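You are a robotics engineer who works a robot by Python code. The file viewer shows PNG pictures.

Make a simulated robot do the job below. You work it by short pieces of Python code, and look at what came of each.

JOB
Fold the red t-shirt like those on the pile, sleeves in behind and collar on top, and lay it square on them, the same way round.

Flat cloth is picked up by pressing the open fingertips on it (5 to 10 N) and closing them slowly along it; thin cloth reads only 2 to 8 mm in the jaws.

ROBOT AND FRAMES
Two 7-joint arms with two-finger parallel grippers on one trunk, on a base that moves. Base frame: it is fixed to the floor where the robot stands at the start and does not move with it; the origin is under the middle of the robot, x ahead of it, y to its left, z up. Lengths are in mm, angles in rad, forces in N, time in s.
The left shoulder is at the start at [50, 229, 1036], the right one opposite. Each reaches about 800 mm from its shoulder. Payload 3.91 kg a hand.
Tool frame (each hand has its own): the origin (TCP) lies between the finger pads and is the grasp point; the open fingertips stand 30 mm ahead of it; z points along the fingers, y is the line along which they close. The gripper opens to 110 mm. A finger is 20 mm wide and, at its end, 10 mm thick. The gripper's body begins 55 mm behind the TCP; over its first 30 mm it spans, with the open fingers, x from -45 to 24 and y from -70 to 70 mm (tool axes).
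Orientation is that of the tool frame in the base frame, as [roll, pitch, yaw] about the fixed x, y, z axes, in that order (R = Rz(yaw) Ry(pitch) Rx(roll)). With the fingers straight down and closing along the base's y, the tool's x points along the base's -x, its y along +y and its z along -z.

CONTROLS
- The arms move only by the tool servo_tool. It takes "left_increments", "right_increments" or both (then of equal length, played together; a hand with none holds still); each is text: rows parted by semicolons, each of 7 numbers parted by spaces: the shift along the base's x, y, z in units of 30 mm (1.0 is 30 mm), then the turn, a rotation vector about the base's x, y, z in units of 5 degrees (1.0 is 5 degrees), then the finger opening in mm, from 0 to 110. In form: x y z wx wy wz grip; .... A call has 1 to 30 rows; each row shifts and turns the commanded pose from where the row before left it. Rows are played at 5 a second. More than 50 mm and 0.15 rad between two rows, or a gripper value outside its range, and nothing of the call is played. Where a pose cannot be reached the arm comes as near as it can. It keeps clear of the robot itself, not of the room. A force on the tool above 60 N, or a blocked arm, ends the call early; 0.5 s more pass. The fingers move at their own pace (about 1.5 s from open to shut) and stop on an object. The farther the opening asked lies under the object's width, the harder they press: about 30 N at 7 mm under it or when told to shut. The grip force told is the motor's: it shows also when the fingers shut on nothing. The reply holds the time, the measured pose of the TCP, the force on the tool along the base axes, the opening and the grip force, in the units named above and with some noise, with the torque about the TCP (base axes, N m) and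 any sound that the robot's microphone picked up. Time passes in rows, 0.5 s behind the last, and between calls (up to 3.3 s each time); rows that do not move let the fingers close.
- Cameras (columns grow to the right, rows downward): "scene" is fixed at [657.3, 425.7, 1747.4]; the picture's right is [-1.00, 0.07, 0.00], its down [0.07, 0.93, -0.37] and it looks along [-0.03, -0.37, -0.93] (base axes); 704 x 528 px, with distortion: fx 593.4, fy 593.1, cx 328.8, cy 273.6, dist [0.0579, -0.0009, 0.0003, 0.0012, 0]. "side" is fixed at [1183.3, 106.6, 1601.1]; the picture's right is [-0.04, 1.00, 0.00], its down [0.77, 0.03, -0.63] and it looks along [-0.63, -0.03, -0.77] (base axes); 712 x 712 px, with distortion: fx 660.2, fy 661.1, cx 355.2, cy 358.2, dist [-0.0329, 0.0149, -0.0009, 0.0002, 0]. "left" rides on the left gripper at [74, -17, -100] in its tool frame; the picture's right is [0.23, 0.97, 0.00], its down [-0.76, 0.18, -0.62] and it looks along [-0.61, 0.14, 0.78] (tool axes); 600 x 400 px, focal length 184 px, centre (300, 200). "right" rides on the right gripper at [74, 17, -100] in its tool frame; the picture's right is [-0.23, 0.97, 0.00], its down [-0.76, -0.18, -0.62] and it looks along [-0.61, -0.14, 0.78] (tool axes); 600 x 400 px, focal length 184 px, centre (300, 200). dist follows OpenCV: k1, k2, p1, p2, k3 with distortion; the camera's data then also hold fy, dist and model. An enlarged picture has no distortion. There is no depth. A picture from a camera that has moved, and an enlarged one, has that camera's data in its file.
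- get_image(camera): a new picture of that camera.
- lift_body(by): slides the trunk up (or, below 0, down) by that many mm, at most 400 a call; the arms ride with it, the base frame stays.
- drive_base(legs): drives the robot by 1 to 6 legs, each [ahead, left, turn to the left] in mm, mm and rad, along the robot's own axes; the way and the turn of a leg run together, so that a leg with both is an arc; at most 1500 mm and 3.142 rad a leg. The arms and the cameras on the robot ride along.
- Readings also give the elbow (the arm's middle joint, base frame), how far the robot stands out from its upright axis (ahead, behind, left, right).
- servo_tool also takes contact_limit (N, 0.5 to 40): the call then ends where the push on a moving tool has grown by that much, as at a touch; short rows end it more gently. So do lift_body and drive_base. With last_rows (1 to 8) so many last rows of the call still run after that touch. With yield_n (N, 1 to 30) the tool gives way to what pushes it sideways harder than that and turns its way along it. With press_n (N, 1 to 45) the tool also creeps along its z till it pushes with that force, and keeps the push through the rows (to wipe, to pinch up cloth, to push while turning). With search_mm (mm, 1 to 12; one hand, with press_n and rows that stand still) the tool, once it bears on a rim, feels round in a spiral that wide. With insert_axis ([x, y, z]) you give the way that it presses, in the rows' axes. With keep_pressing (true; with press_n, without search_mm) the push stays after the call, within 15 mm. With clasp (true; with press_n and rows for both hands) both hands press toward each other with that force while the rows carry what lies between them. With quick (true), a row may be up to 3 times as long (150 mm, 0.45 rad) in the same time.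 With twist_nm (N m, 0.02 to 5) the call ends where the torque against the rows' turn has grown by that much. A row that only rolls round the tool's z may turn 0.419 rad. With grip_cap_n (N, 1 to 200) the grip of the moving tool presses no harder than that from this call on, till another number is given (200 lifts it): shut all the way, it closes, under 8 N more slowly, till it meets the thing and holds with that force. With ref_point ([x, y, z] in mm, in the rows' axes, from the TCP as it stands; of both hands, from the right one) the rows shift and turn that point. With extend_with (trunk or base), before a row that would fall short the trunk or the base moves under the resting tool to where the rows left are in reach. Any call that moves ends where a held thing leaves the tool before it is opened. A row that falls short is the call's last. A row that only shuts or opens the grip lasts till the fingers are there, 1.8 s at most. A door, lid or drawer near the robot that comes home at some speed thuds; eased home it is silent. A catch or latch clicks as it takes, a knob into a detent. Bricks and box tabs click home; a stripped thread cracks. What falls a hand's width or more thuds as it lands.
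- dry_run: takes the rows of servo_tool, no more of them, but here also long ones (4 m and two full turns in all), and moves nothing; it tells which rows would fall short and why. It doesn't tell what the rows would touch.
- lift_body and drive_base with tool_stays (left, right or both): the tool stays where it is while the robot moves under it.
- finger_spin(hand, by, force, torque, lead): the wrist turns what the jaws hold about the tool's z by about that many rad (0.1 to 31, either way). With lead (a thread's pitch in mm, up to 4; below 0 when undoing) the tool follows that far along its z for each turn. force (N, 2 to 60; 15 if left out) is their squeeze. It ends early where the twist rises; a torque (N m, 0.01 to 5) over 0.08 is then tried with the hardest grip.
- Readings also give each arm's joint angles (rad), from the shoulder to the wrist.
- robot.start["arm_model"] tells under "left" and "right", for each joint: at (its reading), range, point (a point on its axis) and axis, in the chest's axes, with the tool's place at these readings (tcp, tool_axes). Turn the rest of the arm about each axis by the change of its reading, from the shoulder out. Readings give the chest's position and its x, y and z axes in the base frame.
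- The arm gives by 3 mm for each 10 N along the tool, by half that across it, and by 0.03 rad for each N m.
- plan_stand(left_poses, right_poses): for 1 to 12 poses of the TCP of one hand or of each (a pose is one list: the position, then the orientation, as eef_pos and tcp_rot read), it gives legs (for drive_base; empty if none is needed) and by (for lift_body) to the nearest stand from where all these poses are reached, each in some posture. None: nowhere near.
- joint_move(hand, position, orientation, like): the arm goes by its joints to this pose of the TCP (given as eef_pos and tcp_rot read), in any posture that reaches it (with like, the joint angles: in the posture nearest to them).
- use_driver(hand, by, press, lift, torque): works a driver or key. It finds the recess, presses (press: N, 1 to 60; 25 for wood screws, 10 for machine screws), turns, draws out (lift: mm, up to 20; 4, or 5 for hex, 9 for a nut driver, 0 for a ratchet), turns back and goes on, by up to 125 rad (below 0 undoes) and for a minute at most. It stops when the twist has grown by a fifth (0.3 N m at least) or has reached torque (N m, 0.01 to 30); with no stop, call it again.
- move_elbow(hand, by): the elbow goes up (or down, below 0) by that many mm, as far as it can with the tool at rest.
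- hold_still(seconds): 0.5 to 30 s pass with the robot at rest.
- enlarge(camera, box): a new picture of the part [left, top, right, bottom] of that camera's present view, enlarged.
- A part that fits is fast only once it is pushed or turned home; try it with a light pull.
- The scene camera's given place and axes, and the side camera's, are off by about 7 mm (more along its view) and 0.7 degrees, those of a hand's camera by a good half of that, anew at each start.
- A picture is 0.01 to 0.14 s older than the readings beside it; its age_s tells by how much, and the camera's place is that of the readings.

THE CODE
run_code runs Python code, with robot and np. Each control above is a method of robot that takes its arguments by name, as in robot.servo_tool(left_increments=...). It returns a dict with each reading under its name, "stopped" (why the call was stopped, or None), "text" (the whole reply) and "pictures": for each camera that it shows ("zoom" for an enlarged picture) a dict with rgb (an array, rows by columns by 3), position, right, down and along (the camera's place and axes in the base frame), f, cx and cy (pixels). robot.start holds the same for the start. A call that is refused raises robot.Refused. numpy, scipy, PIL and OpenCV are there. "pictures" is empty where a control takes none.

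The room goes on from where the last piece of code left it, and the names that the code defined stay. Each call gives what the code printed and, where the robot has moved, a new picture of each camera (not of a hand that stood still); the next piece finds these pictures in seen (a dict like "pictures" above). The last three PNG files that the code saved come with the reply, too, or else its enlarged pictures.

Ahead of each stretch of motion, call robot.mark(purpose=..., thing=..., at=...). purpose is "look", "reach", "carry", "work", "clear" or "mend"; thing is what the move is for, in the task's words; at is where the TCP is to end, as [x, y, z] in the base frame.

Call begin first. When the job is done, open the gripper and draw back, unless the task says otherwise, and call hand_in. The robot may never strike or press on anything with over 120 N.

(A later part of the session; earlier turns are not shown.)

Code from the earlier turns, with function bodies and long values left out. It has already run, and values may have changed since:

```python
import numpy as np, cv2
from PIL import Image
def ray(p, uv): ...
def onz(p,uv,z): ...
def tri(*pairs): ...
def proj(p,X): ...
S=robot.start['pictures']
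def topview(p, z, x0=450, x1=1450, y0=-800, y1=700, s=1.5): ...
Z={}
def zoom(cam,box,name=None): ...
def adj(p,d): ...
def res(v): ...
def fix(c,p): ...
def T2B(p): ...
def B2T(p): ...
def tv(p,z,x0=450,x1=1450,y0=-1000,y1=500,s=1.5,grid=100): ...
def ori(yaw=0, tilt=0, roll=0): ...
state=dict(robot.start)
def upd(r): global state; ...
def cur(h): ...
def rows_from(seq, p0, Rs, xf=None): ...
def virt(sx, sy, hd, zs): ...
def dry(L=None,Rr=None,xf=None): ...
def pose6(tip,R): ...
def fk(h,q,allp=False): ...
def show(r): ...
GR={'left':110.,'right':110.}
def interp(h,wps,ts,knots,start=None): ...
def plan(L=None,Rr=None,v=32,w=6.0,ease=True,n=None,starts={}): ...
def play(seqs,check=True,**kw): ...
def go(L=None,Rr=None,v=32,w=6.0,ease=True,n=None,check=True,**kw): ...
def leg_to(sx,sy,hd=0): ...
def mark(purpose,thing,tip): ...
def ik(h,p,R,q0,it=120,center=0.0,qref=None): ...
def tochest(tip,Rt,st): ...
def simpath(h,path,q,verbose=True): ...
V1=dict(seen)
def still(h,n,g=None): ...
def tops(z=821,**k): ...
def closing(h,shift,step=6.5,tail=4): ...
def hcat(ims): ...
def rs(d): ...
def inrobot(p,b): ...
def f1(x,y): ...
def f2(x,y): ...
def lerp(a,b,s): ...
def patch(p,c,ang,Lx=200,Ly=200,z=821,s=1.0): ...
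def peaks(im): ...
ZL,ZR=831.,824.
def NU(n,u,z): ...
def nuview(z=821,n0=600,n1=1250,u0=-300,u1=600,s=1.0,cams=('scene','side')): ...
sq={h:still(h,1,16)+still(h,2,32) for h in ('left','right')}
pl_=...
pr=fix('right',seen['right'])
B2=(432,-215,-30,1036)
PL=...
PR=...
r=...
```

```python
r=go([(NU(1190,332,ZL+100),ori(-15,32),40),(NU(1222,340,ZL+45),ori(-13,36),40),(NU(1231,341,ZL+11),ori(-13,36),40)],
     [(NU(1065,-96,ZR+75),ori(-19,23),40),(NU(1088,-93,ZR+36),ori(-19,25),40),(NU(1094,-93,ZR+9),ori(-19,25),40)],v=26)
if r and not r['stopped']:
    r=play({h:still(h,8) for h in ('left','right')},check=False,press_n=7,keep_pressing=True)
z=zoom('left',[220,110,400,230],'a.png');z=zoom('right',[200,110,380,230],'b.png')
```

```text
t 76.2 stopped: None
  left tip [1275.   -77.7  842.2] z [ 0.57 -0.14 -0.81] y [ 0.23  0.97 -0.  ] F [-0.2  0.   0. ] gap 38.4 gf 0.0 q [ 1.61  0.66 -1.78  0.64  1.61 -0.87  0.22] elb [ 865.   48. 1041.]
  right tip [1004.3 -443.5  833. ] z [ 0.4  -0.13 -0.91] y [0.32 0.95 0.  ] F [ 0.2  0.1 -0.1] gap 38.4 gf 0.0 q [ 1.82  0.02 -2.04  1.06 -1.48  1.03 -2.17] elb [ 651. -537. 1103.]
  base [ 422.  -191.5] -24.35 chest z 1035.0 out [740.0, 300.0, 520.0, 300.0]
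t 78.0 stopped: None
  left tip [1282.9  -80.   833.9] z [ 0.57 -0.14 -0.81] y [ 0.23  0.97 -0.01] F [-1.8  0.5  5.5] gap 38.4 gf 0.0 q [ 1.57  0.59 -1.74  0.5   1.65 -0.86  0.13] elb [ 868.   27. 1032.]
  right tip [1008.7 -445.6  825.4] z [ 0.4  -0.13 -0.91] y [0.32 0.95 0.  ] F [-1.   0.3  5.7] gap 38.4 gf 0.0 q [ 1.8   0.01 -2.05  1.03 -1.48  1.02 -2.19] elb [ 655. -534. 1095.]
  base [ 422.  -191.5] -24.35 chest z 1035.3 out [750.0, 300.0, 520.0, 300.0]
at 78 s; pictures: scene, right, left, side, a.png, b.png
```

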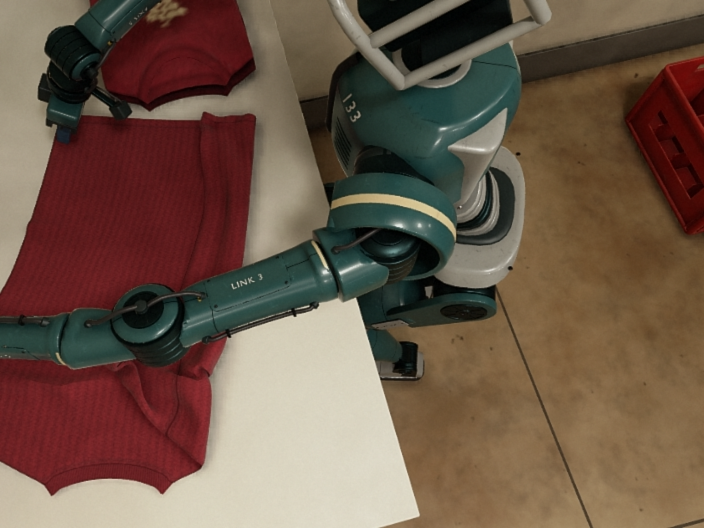

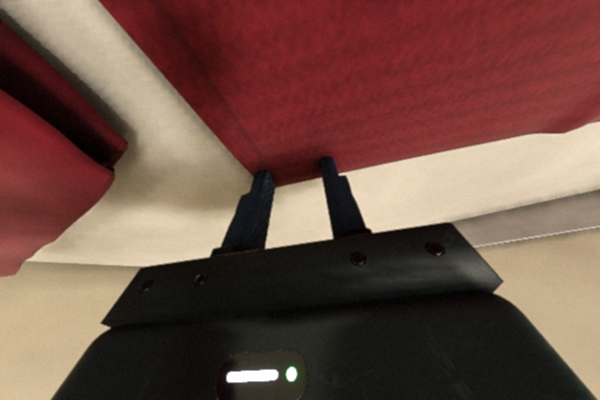

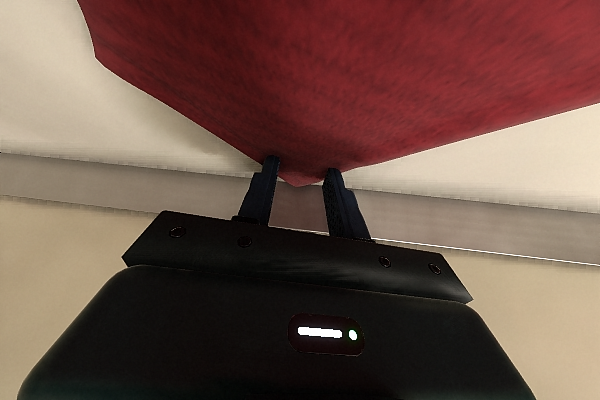

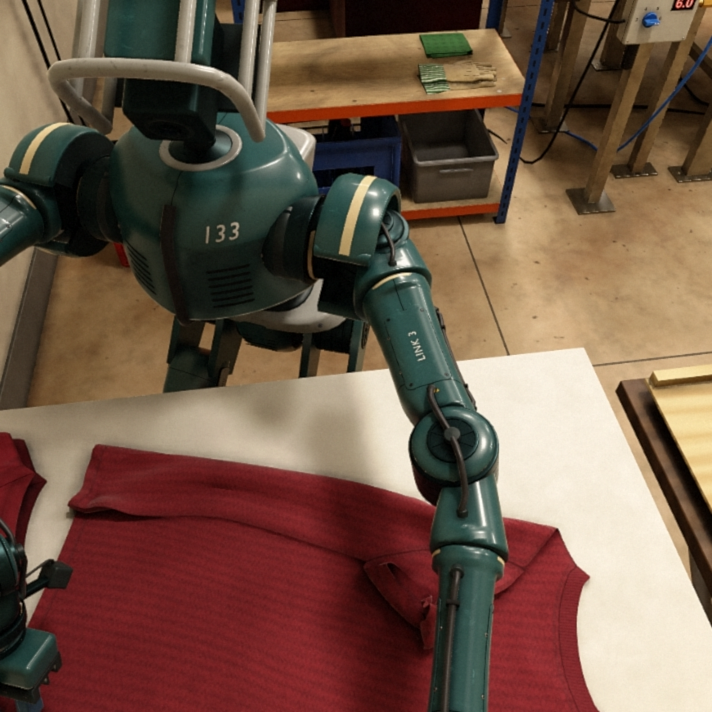

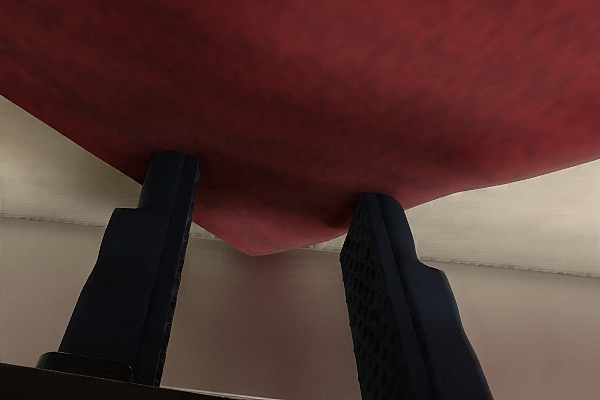

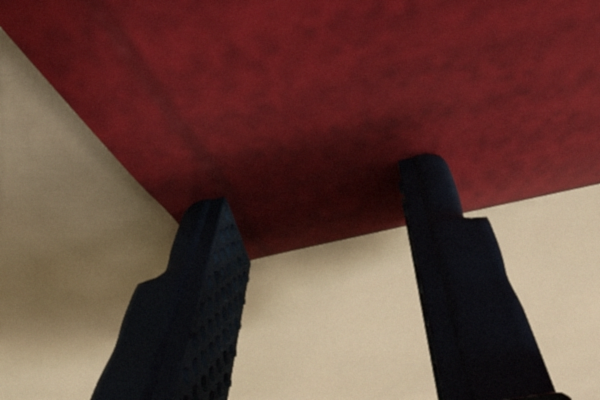

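```python
r=play({'left':closing('left',(1,5,0)),'right':closing('right',NU(0,8,0))},check=False,press_n=7)
z=zoom('left',[220,110,400,230],'a.png');z=zoom('right',[200,110,380,230],'b.png')
```

```text
t 79.9 stopped: None
  left tip [1285.5  -76.9  833.5] z [ 0.57 -0.14 -0.81] y [ 0.23  0.97 -0.  ] F [-1.8 -1.2  7.2] gap 4.4 gf 4.9 q [ 1.56  0.58 -1.72  0.46  1.66 -0.87  0.09] elb [ 869.   23. 1030.]
  right tip [1011.6 -439.4  825.3] z [ 0.41 -0.14 -0.9 ] y [ 0.33  0.94 -0.  ] F [-1.1 -1.2  7.4] gap 4.0 gf 29.7 q [ 1.79 -0.01 -2.05  1.01 -1.49  1.02 -2.17] elb [ 657. -527. 1094.]
  base [ 422.  -191.5] -24.35 chest z 1035.2 out [740.0, 300.0, 530.0, 300.0]
at 80 s; pictures: scene, right, left, side, a.png, b.png
```

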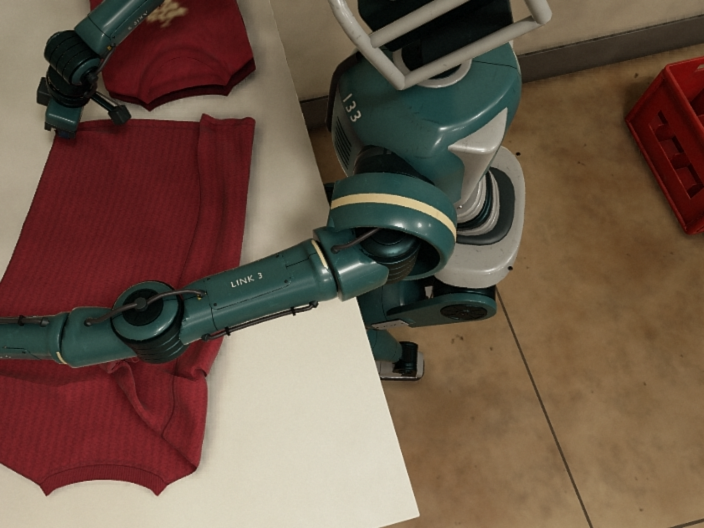

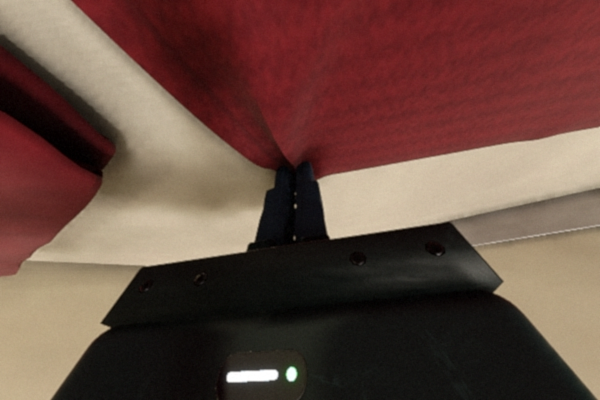

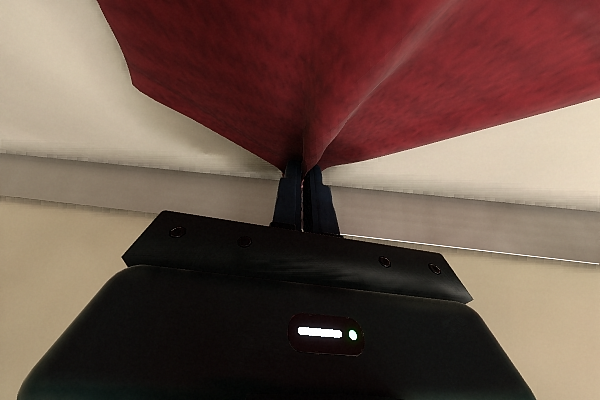

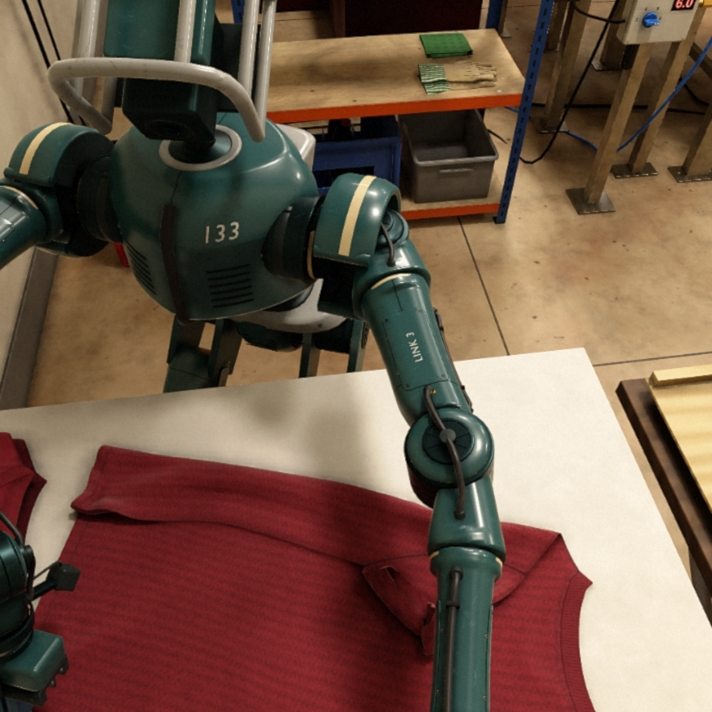

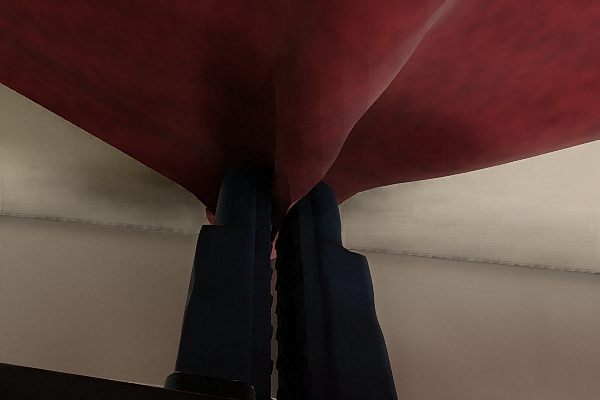

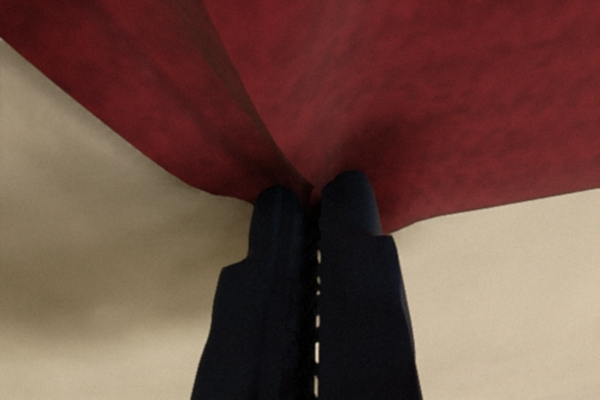

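```python
mark('work','lift the far sleeve of the red t-shirt free of the strip',(1292,-78,930))
r=go([((1286,-77,852),ori(-13,37),0)],[((1010,-439,838),ori(-19,25),0)],n=3)
r=go(L=[((1292,-78,890),ori(-13,40),0),((1292,-78,930),ori(-13,43),0)],v=10,contact_limit=3.5)
z=zoom('left',[200,100,420,250],'a.png');z=zoom('right',[440,60,600,240],'b.png')
```

```text
t 81.0 stopped: None
  left tip [1286.3  -75.9  846.9] z [ 0.58 -0.14 -0.8 ] y [ 0.22  0.97 -0.  ] F [-0.7  0.  -0.3] gap 4.4 gf 4.6 q [ 1.59  0.6  -1.73  0.51  1.63 -0.88  0.13] elb [ 868.   31. 1037.]
  right tip [1010.4 -437.9  833. ] z [ 0.39 -0.13 -0.91] y [ 0.32  0.95 -0.  ] F [-0.1 -0.2  0.3] gap 4.0 gf 29.8 q [ 1.8  -0.01 -2.03  1.   -1.47  1.05 -2.2 ] elb [ 656. -527. 1098.]
  base [ 422.  -191.5] -24.35 chest z 1035.0 out [750.0, 300.0, 530.0, 300.0]
t 84.9 stopped: None
  left tip [1291.7  -77.5  929.1] z [ 0.67 -0.15 -0.73] y [0.22 0.97 0.  ] F [-0.7 -0.2 -0.6] gap 4.4 gf 4.5 q [ 1.72  0.68 -1.71  0.66  1.52 -0.9   0.23] elb [ 862.   55. 1070.]
  right tip [1010.3 -438.1  832.8] z [ 0.39 -0.14 -0.91] y [ 0.33  0.95 -0.  ] F [-0.1 -0.1  0.4] gap 4.0 gf 29.4 q [ 1.8  -0.01 -2.03  1.   -1.47  1.05 -2.2 ] elb [ 656. -527. 1098.]
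  base [ 422.  -191.5] -24.35 chest z 1035.1 out [750.0, 300.0, 530.0, 300.0]
at 85 s; pictures: scene, right, left, side, a.png, b.png
```

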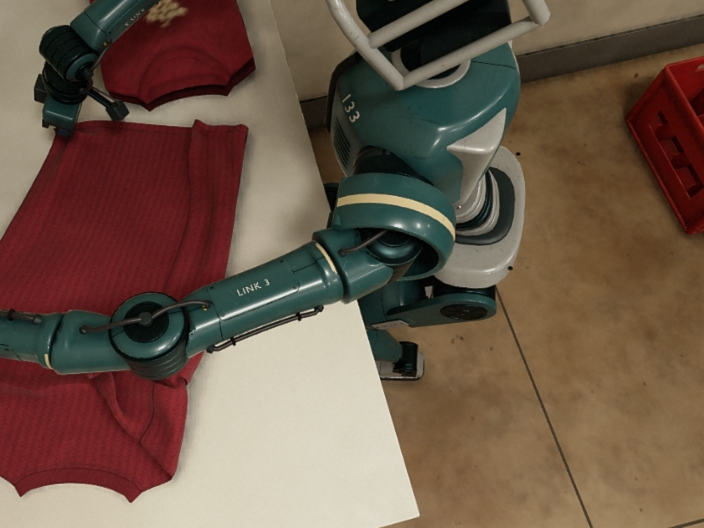

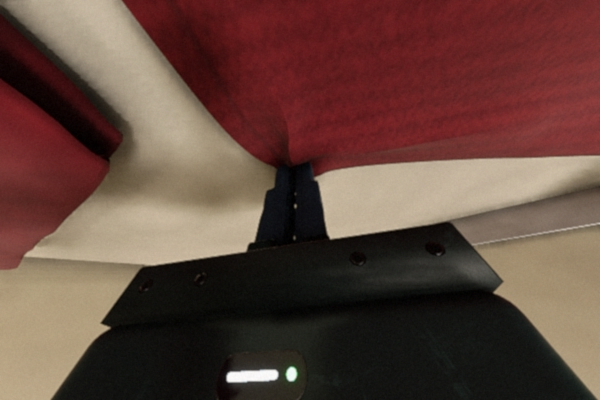

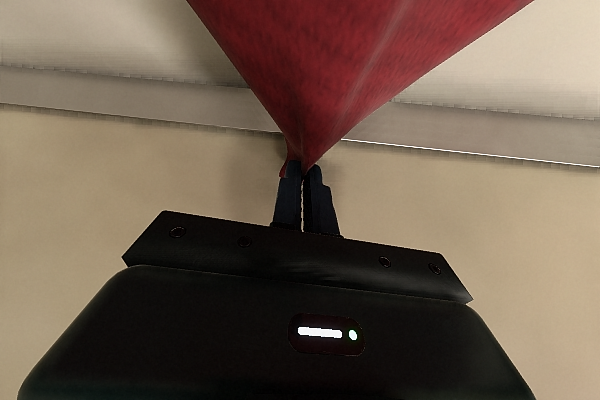

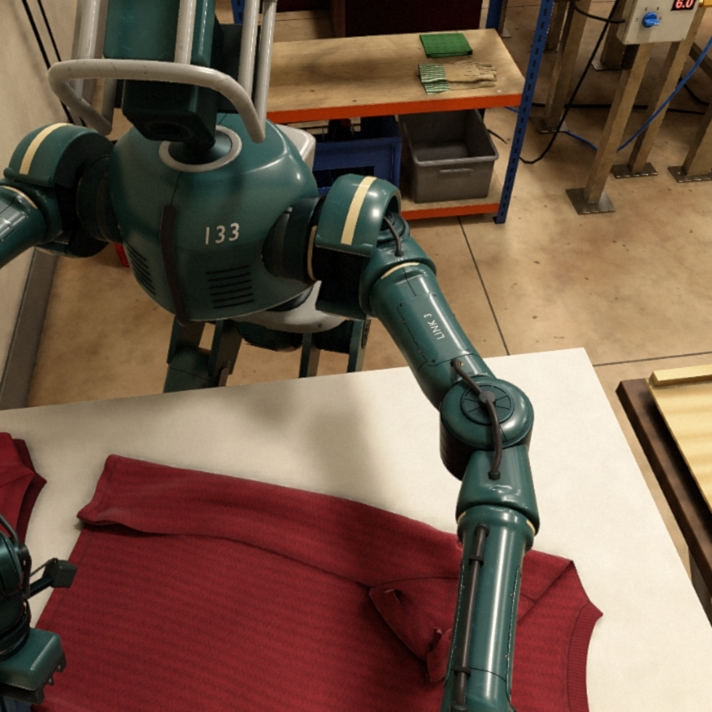

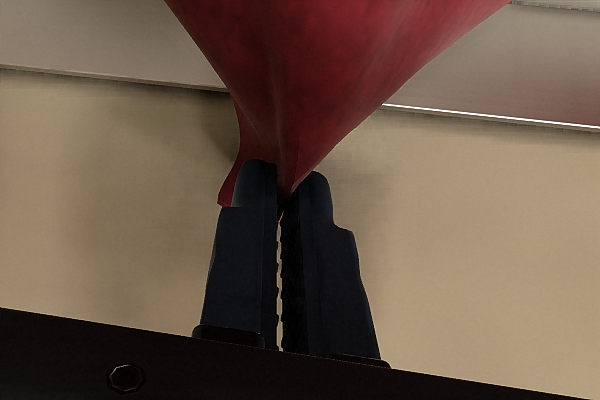

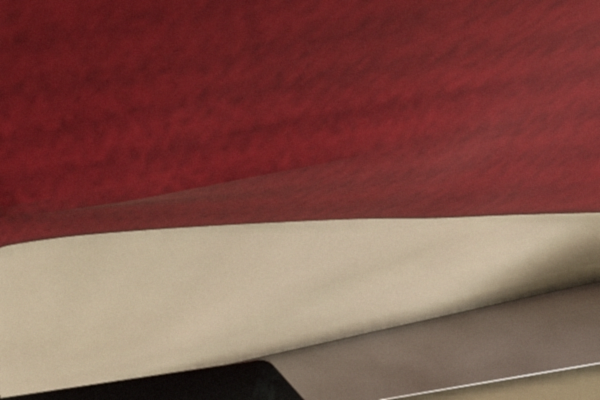

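```python
mark('work','fold the far side and sleeve of the red t-shirt in',(930,50,850))
r=go(L=[((1225,-56,945),ori(-18,30),0)],v=12,contact_limit=2.5)
ANG=-23.;nv=np.array([np.cos(np.radians(ANG)),np.sin(np.radians(ANG))]);uv_=np.array([-nv[1],nv[0]])
Image.fromarray(nuview(n0=650,n1=1200,u0=-200,u1=700,cams=('scene','side','left'))).save('a.png')
for h in ('left','right'):
    p,R=cur(h);print(h,p[:2]@nv,p[:2]@uv_)
```

```text
t 88.6 stopped: None
  left tip [1224.6  -56.5  945.4] z [ 0.48 -0.15 -0.87] y [0.31 0.95 0.  ] F [-0.3  0.4 -0.3] gap 4.4 gf 4.7 q [ 1.83  0.81 -1.74  0.88  1.6  -1.19  0.18] elb [ 848.   97. 1093.]
  right tip [1010.5 -438.   832.8] z [ 0.39 -0.13 -0.91] y [ 0.32  0.95 -0.  ] F [0.  0.2 0.5] gap 4.0 gf 30.2 q [ 1.8  -0.01 -2.03  1.   -1.47  1.05 -2.2 ] elb [ 657. -527. 1098.]
  base [ 422.  -191.5] -24.35 chest z 1036.9 out [680.0, 300.0, 520.0, 300.0]
left 1149.3058902697867 426.51432729564203
right 1101.2917055475882 -8.407615544655629
at 89 s; pictures: scene, left, side, a.png
```

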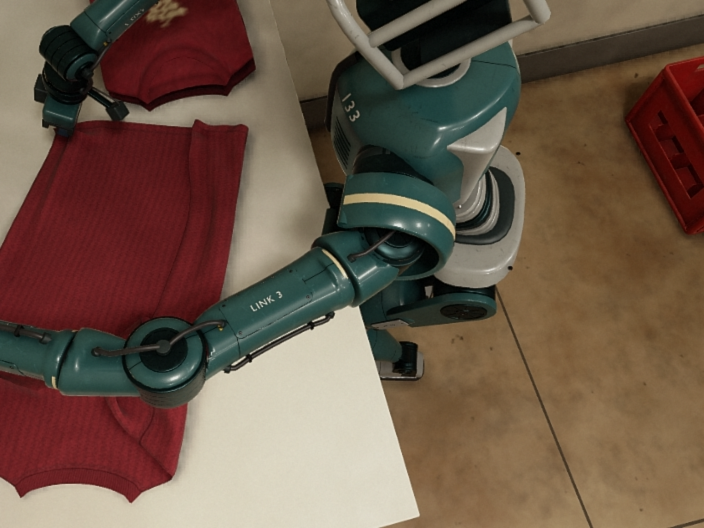

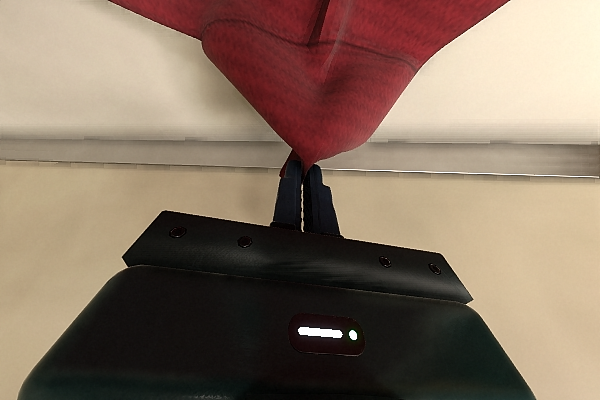

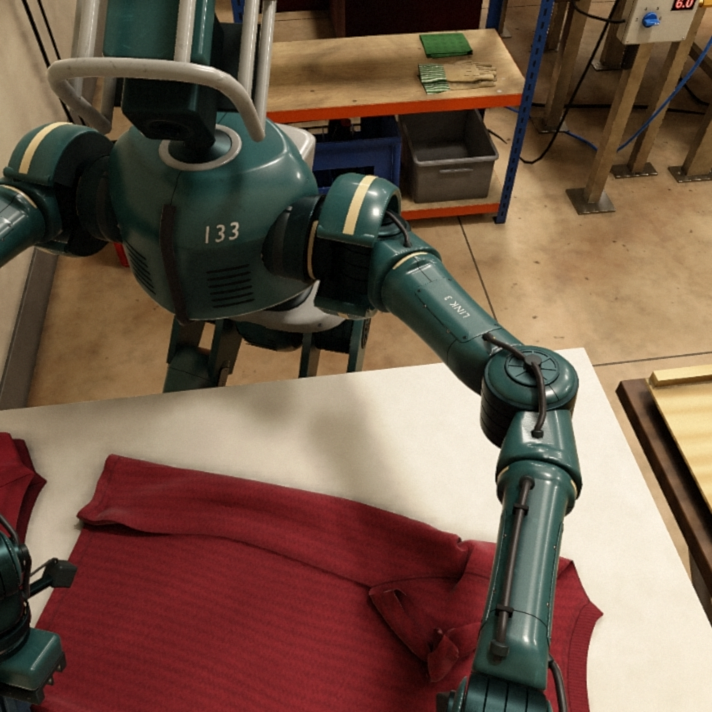

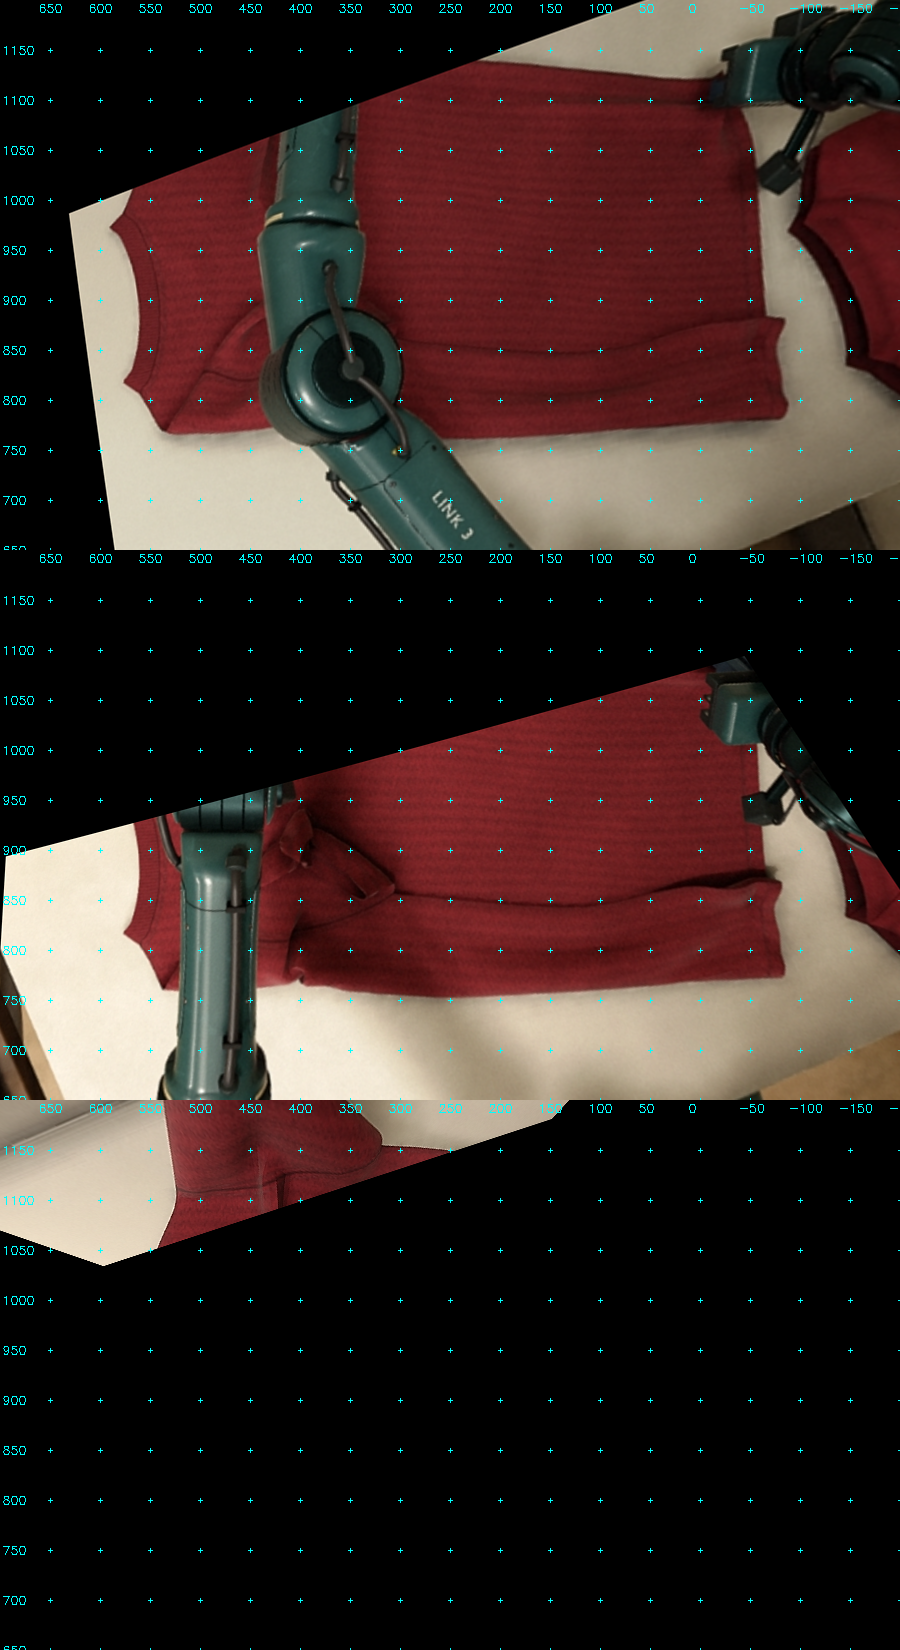

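```python
r=go([(NU(1065,424,ZL+150),ori(-21,20),0),(NU(965,421,ZL+128),ori(-21,24),0),(NU(902,420,ZL+72),ori(-21,30),0),(NU(880,420,ZL+42),ori(-21,34),0)],
     [(NU(1082,-7,ZR+38),ori(-22,22),0),(NU(1045,-5,ZR+52),ori(-23,26),0),(NU(1015,-5,ZR+38),ori(-23,33),0),(NU(1003,-5,ZR+25),ori(-23,37),0)],v=20)
Image.fromarray(nuview(n0=650,n1=1200,u0=-200,u1=700,cams=('scene','side'))).save('a.png')
```

```text
t 93.3 stopped: None
  left tip [974.6  43.3 872.7] z [ 0.52 -0.2  -0.83] y [ 0.36  0.93 -0.  ] F [-0.3 -0.5 -0.3] gap 4.4 gf 4.2 q [ 2.    1.8  -1.87  2.19  1.3  -1.2   0.5 ] elb [ 645.  293. 1009.]
  right tip [ 921.1 -396.5  848.9] z [ 0.56 -0.23 -0.8 ] y [0.39 0.92 0.  ] F [-0.3 -0.   0.6] gap 4.0 gf 29.9 q [ 2.05  0.07 -2.15  1.69 -1.85  1.   -1.41] elb [ 624. -542. 1170.]
  base [ 422.  -191.5] -24.35 chest z 1035.3 out [550.0, 300.0, 600.0, 300.0]
at 93 s; pictures: scene, right, left, side, a.png
```

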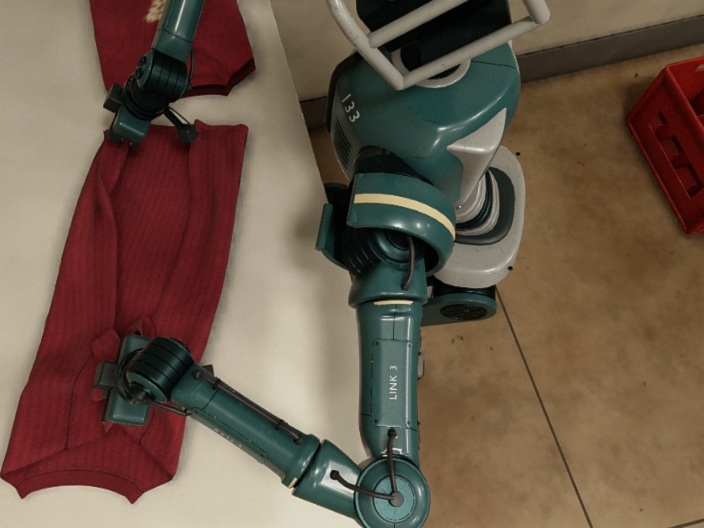

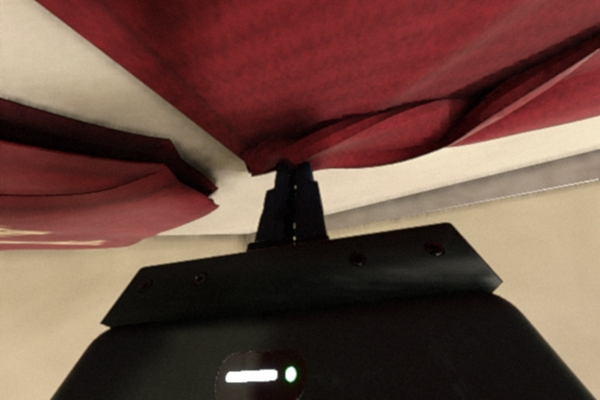

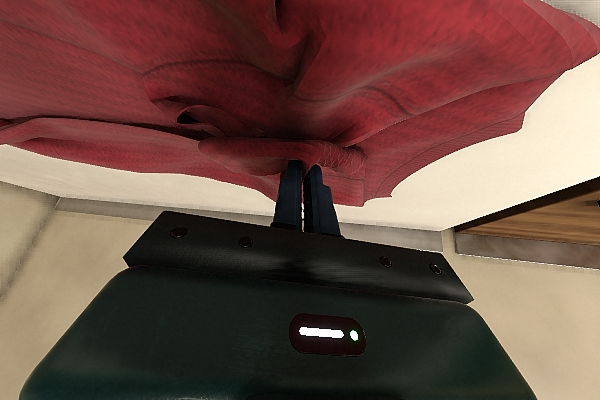

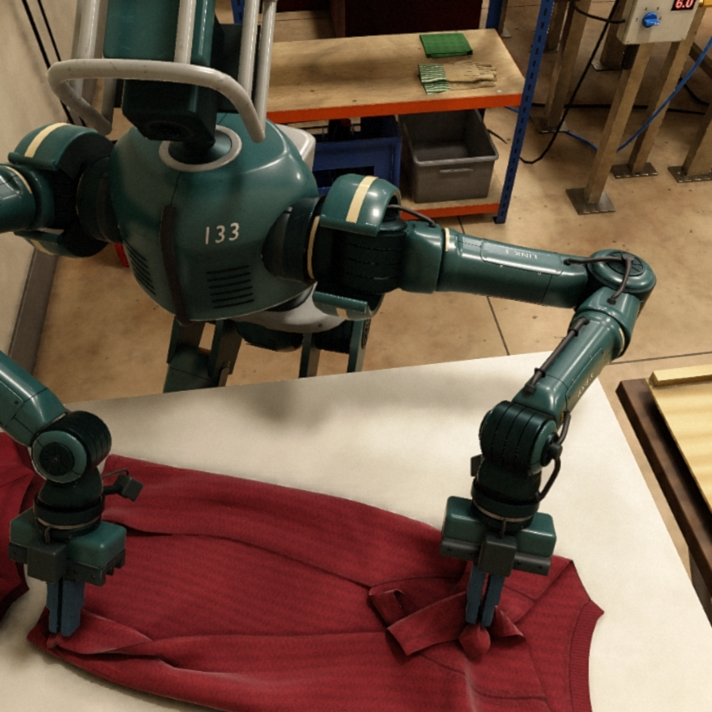

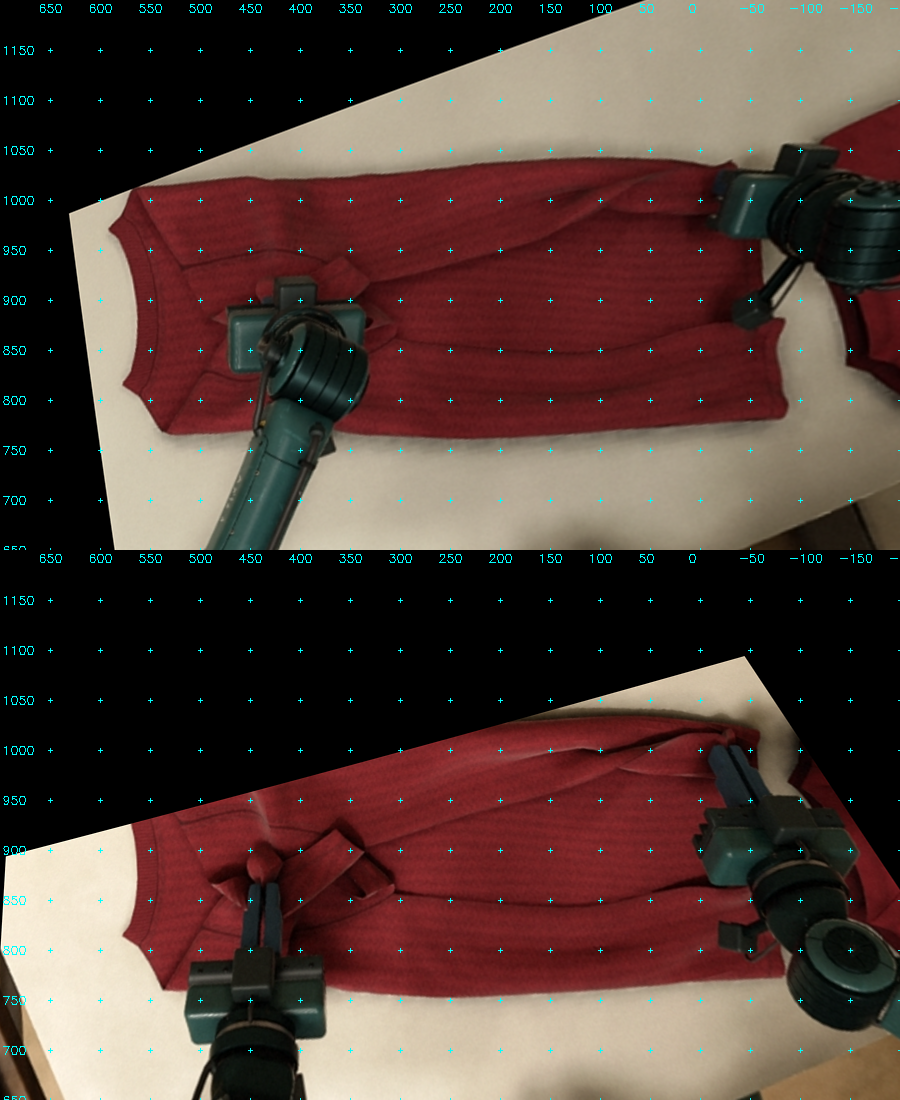

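```python
r=go([(NU(876,420,ZL+24),ori(-21,47),0)],[(NU(988,-12,ZR+16),ori(-23,45),0)],v=8,w=4)
mark('clear','far flap of the red t-shirt',NU(820,420,ZL+110))
sq={h:still(h,1,16)+still(h,2,32) for h in ('left','right')}
GR['left']=GR['right']=32.
pl_=plan([(NU(850,420,ZL+50),ori(-21,42),32),(NU(860,450,ZL+140),ori(-21,15),40)],
         [(NU(962,-12,ZR+42),ori(-23,40),32),(NU(860,40,ZR+150),ori(-23,10),40)],v=28)
r=play({h:sq[h]+pl_[h] for h in sq})
Image.fromarray(nuview(n0=650,n1=1200,u0=-200,u1=700,cams=('scene','side'))).save('a.png')
z=zoom('scene',[0,280,240,520],'b.png')
```

```text
t 94.8 stopped: None
  left tip [970.7  43.9 855.1] z [ 0.68 -0.26 -0.68] y [0.36 0.93 0.  ] F [-0.2  0.1  0.2] gap 4.4 gf 4.5 q [ 1.95  1.96 -1.98  2.31  1.03 -0.9   0.56] elb [597. 301. 990.]
  right tip [ 905.2 -396.6  840.6] z [ 0.65 -0.28 -0.71] y [ 0.39  0.92 -0.  ] F [0.2 0.5 0.6] gap 4.0 gf 29.4 q [ 2.06  0.05 -2.2   1.83 -2.09  1.05 -1.15] elb [ 625. -537. 1172.]
  base [ 422.  -191.5] -24.35 chest z 1035.3 out [540.0, 300.0, 580.0, 300.0]
t 98.3 stopped: None
  left tip [966.7  78.1 971.1] z [ 0.24 -0.09 -0.97] y [0.36 0.93 0.  ] F [-0.5 -0.  -0.2] gap 38.4 gf 0.1 q [ 2.02  1.56 -1.53  1.86  1.62 -1.79  0.36] elb [ 707.  269. 1047.]
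  right tip [ 806.5 -299.7  974.3] z [ 0.16 -0.06 -0.99] y [0.39 0.92 0.  ] F [0.1 0.2 0. ] gap 38.8 gf 0.0 q [ 2.22  0.08 -1.77  1.61 -1.09  1.4  -1.72] elb [ 597. -528. 1221.]
  base [ 422.  -191.5] -24.35 chest z 1035.6 out [430.0, 300.0, 590.0, 300.0]
at 98 s; pictures: scene, right, left, side, a.png, b.png
```

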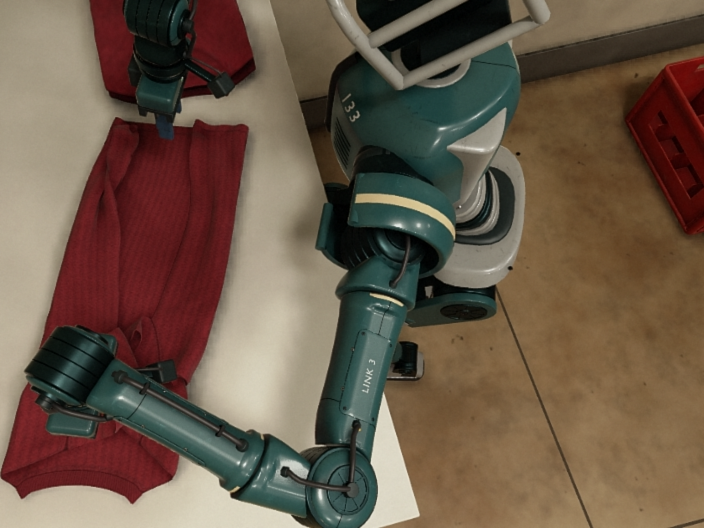

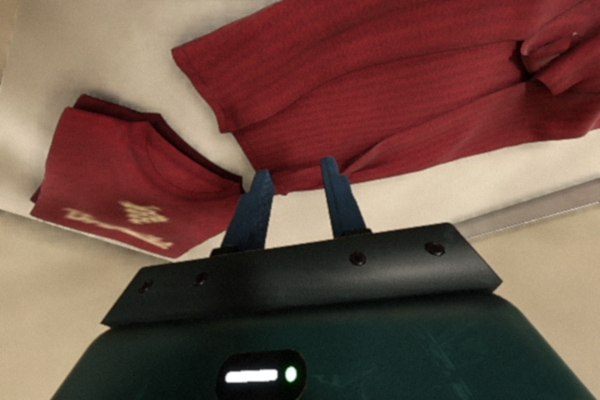

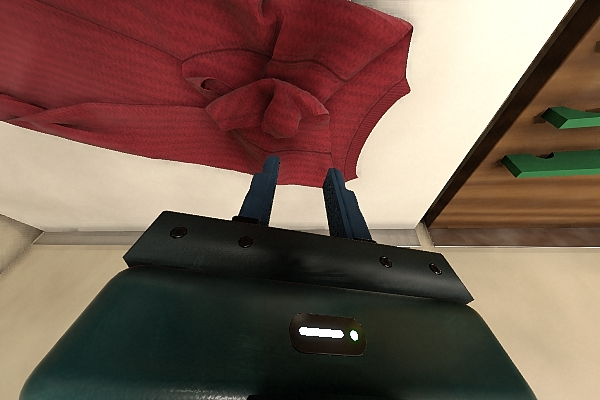

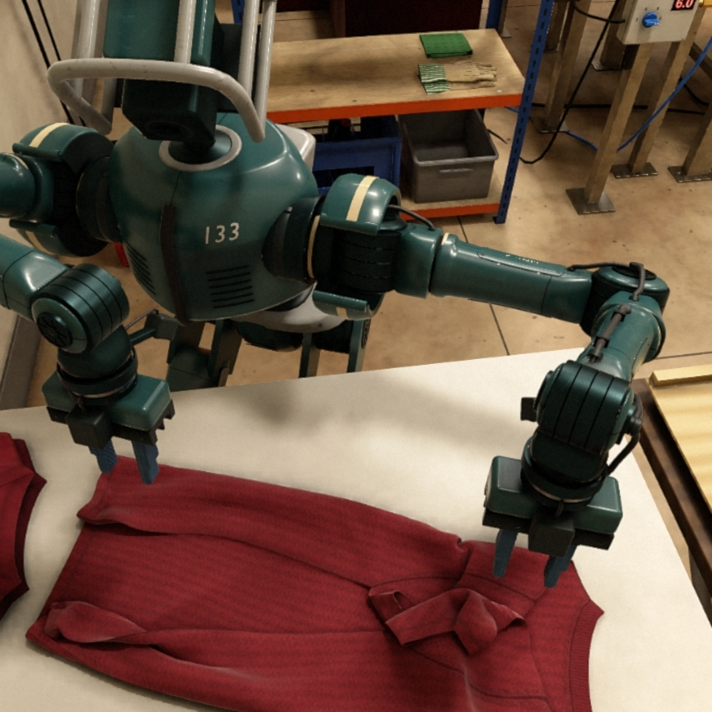

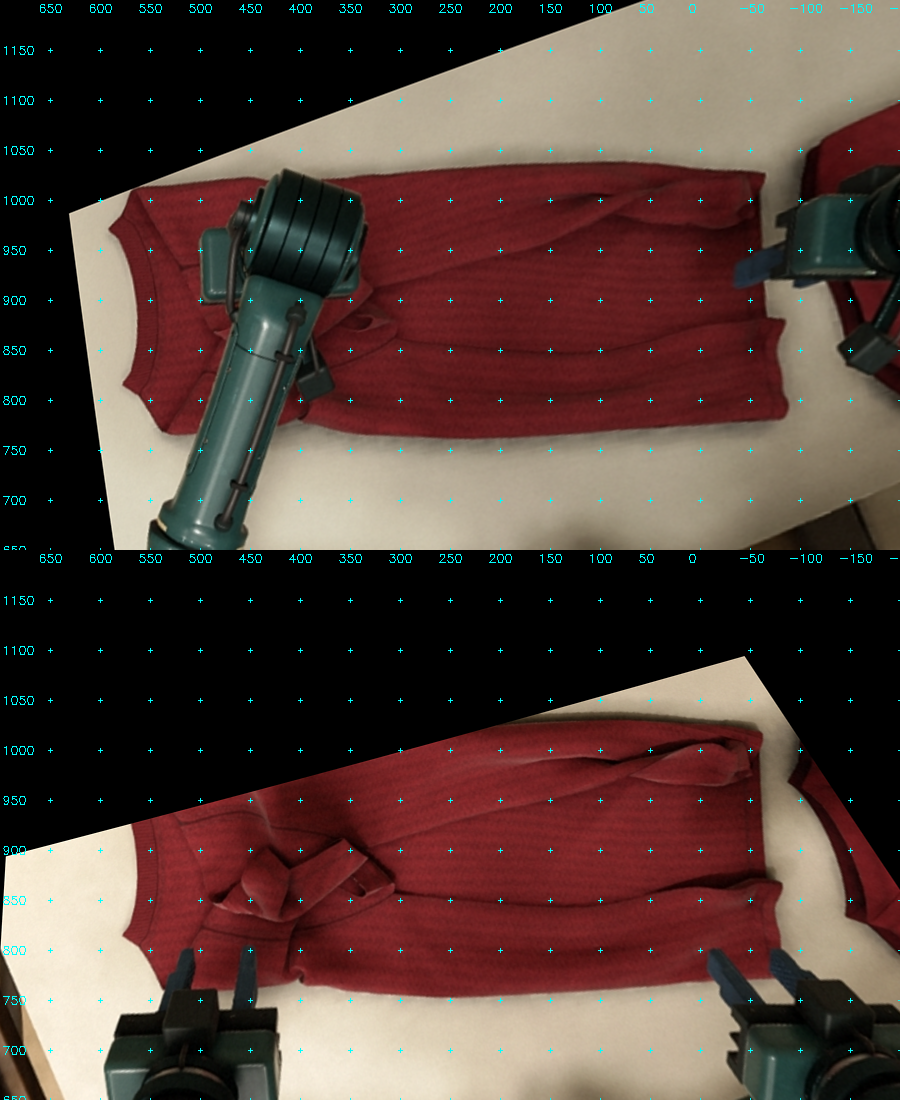

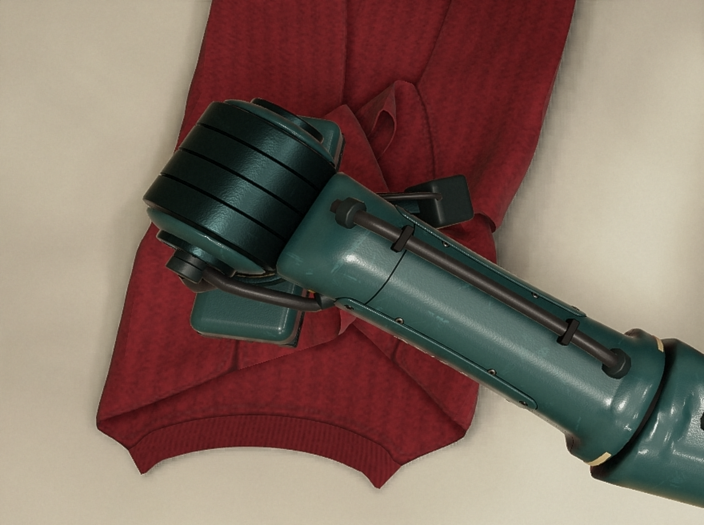

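```python
Image.fromarray(np.hstack([cv2.resize(S['left']['rgb'][180:400,340:600],None,fx=3,fy=3,interpolation=cv2.INTER_CUBIC),cv2.resize(V1['left']['rgb'][160:380,340:600],None,fx=3,fy=3,interpolation=cv2.INTER_CUBIC)])).save('a.png')
a=fix('left',S['left']);b=fix('left',V1['left']);sd=fix('side',S['side'])
x,e=tri((fix('left',Z['l1']),(541,166)),(fix('side',Z['d1']),(517,105)));print('next table corner',B2T(x).round(0),e)
Image.fromarray(tv(a,760,x0=500,x1=1400,y0=200,y1=1200,s=1.5)).save('b.png')
```

```text
next table corner [646. 366. 807.] [5.6, 5.6]
at 98 s; pictures: a.png, b.png
```

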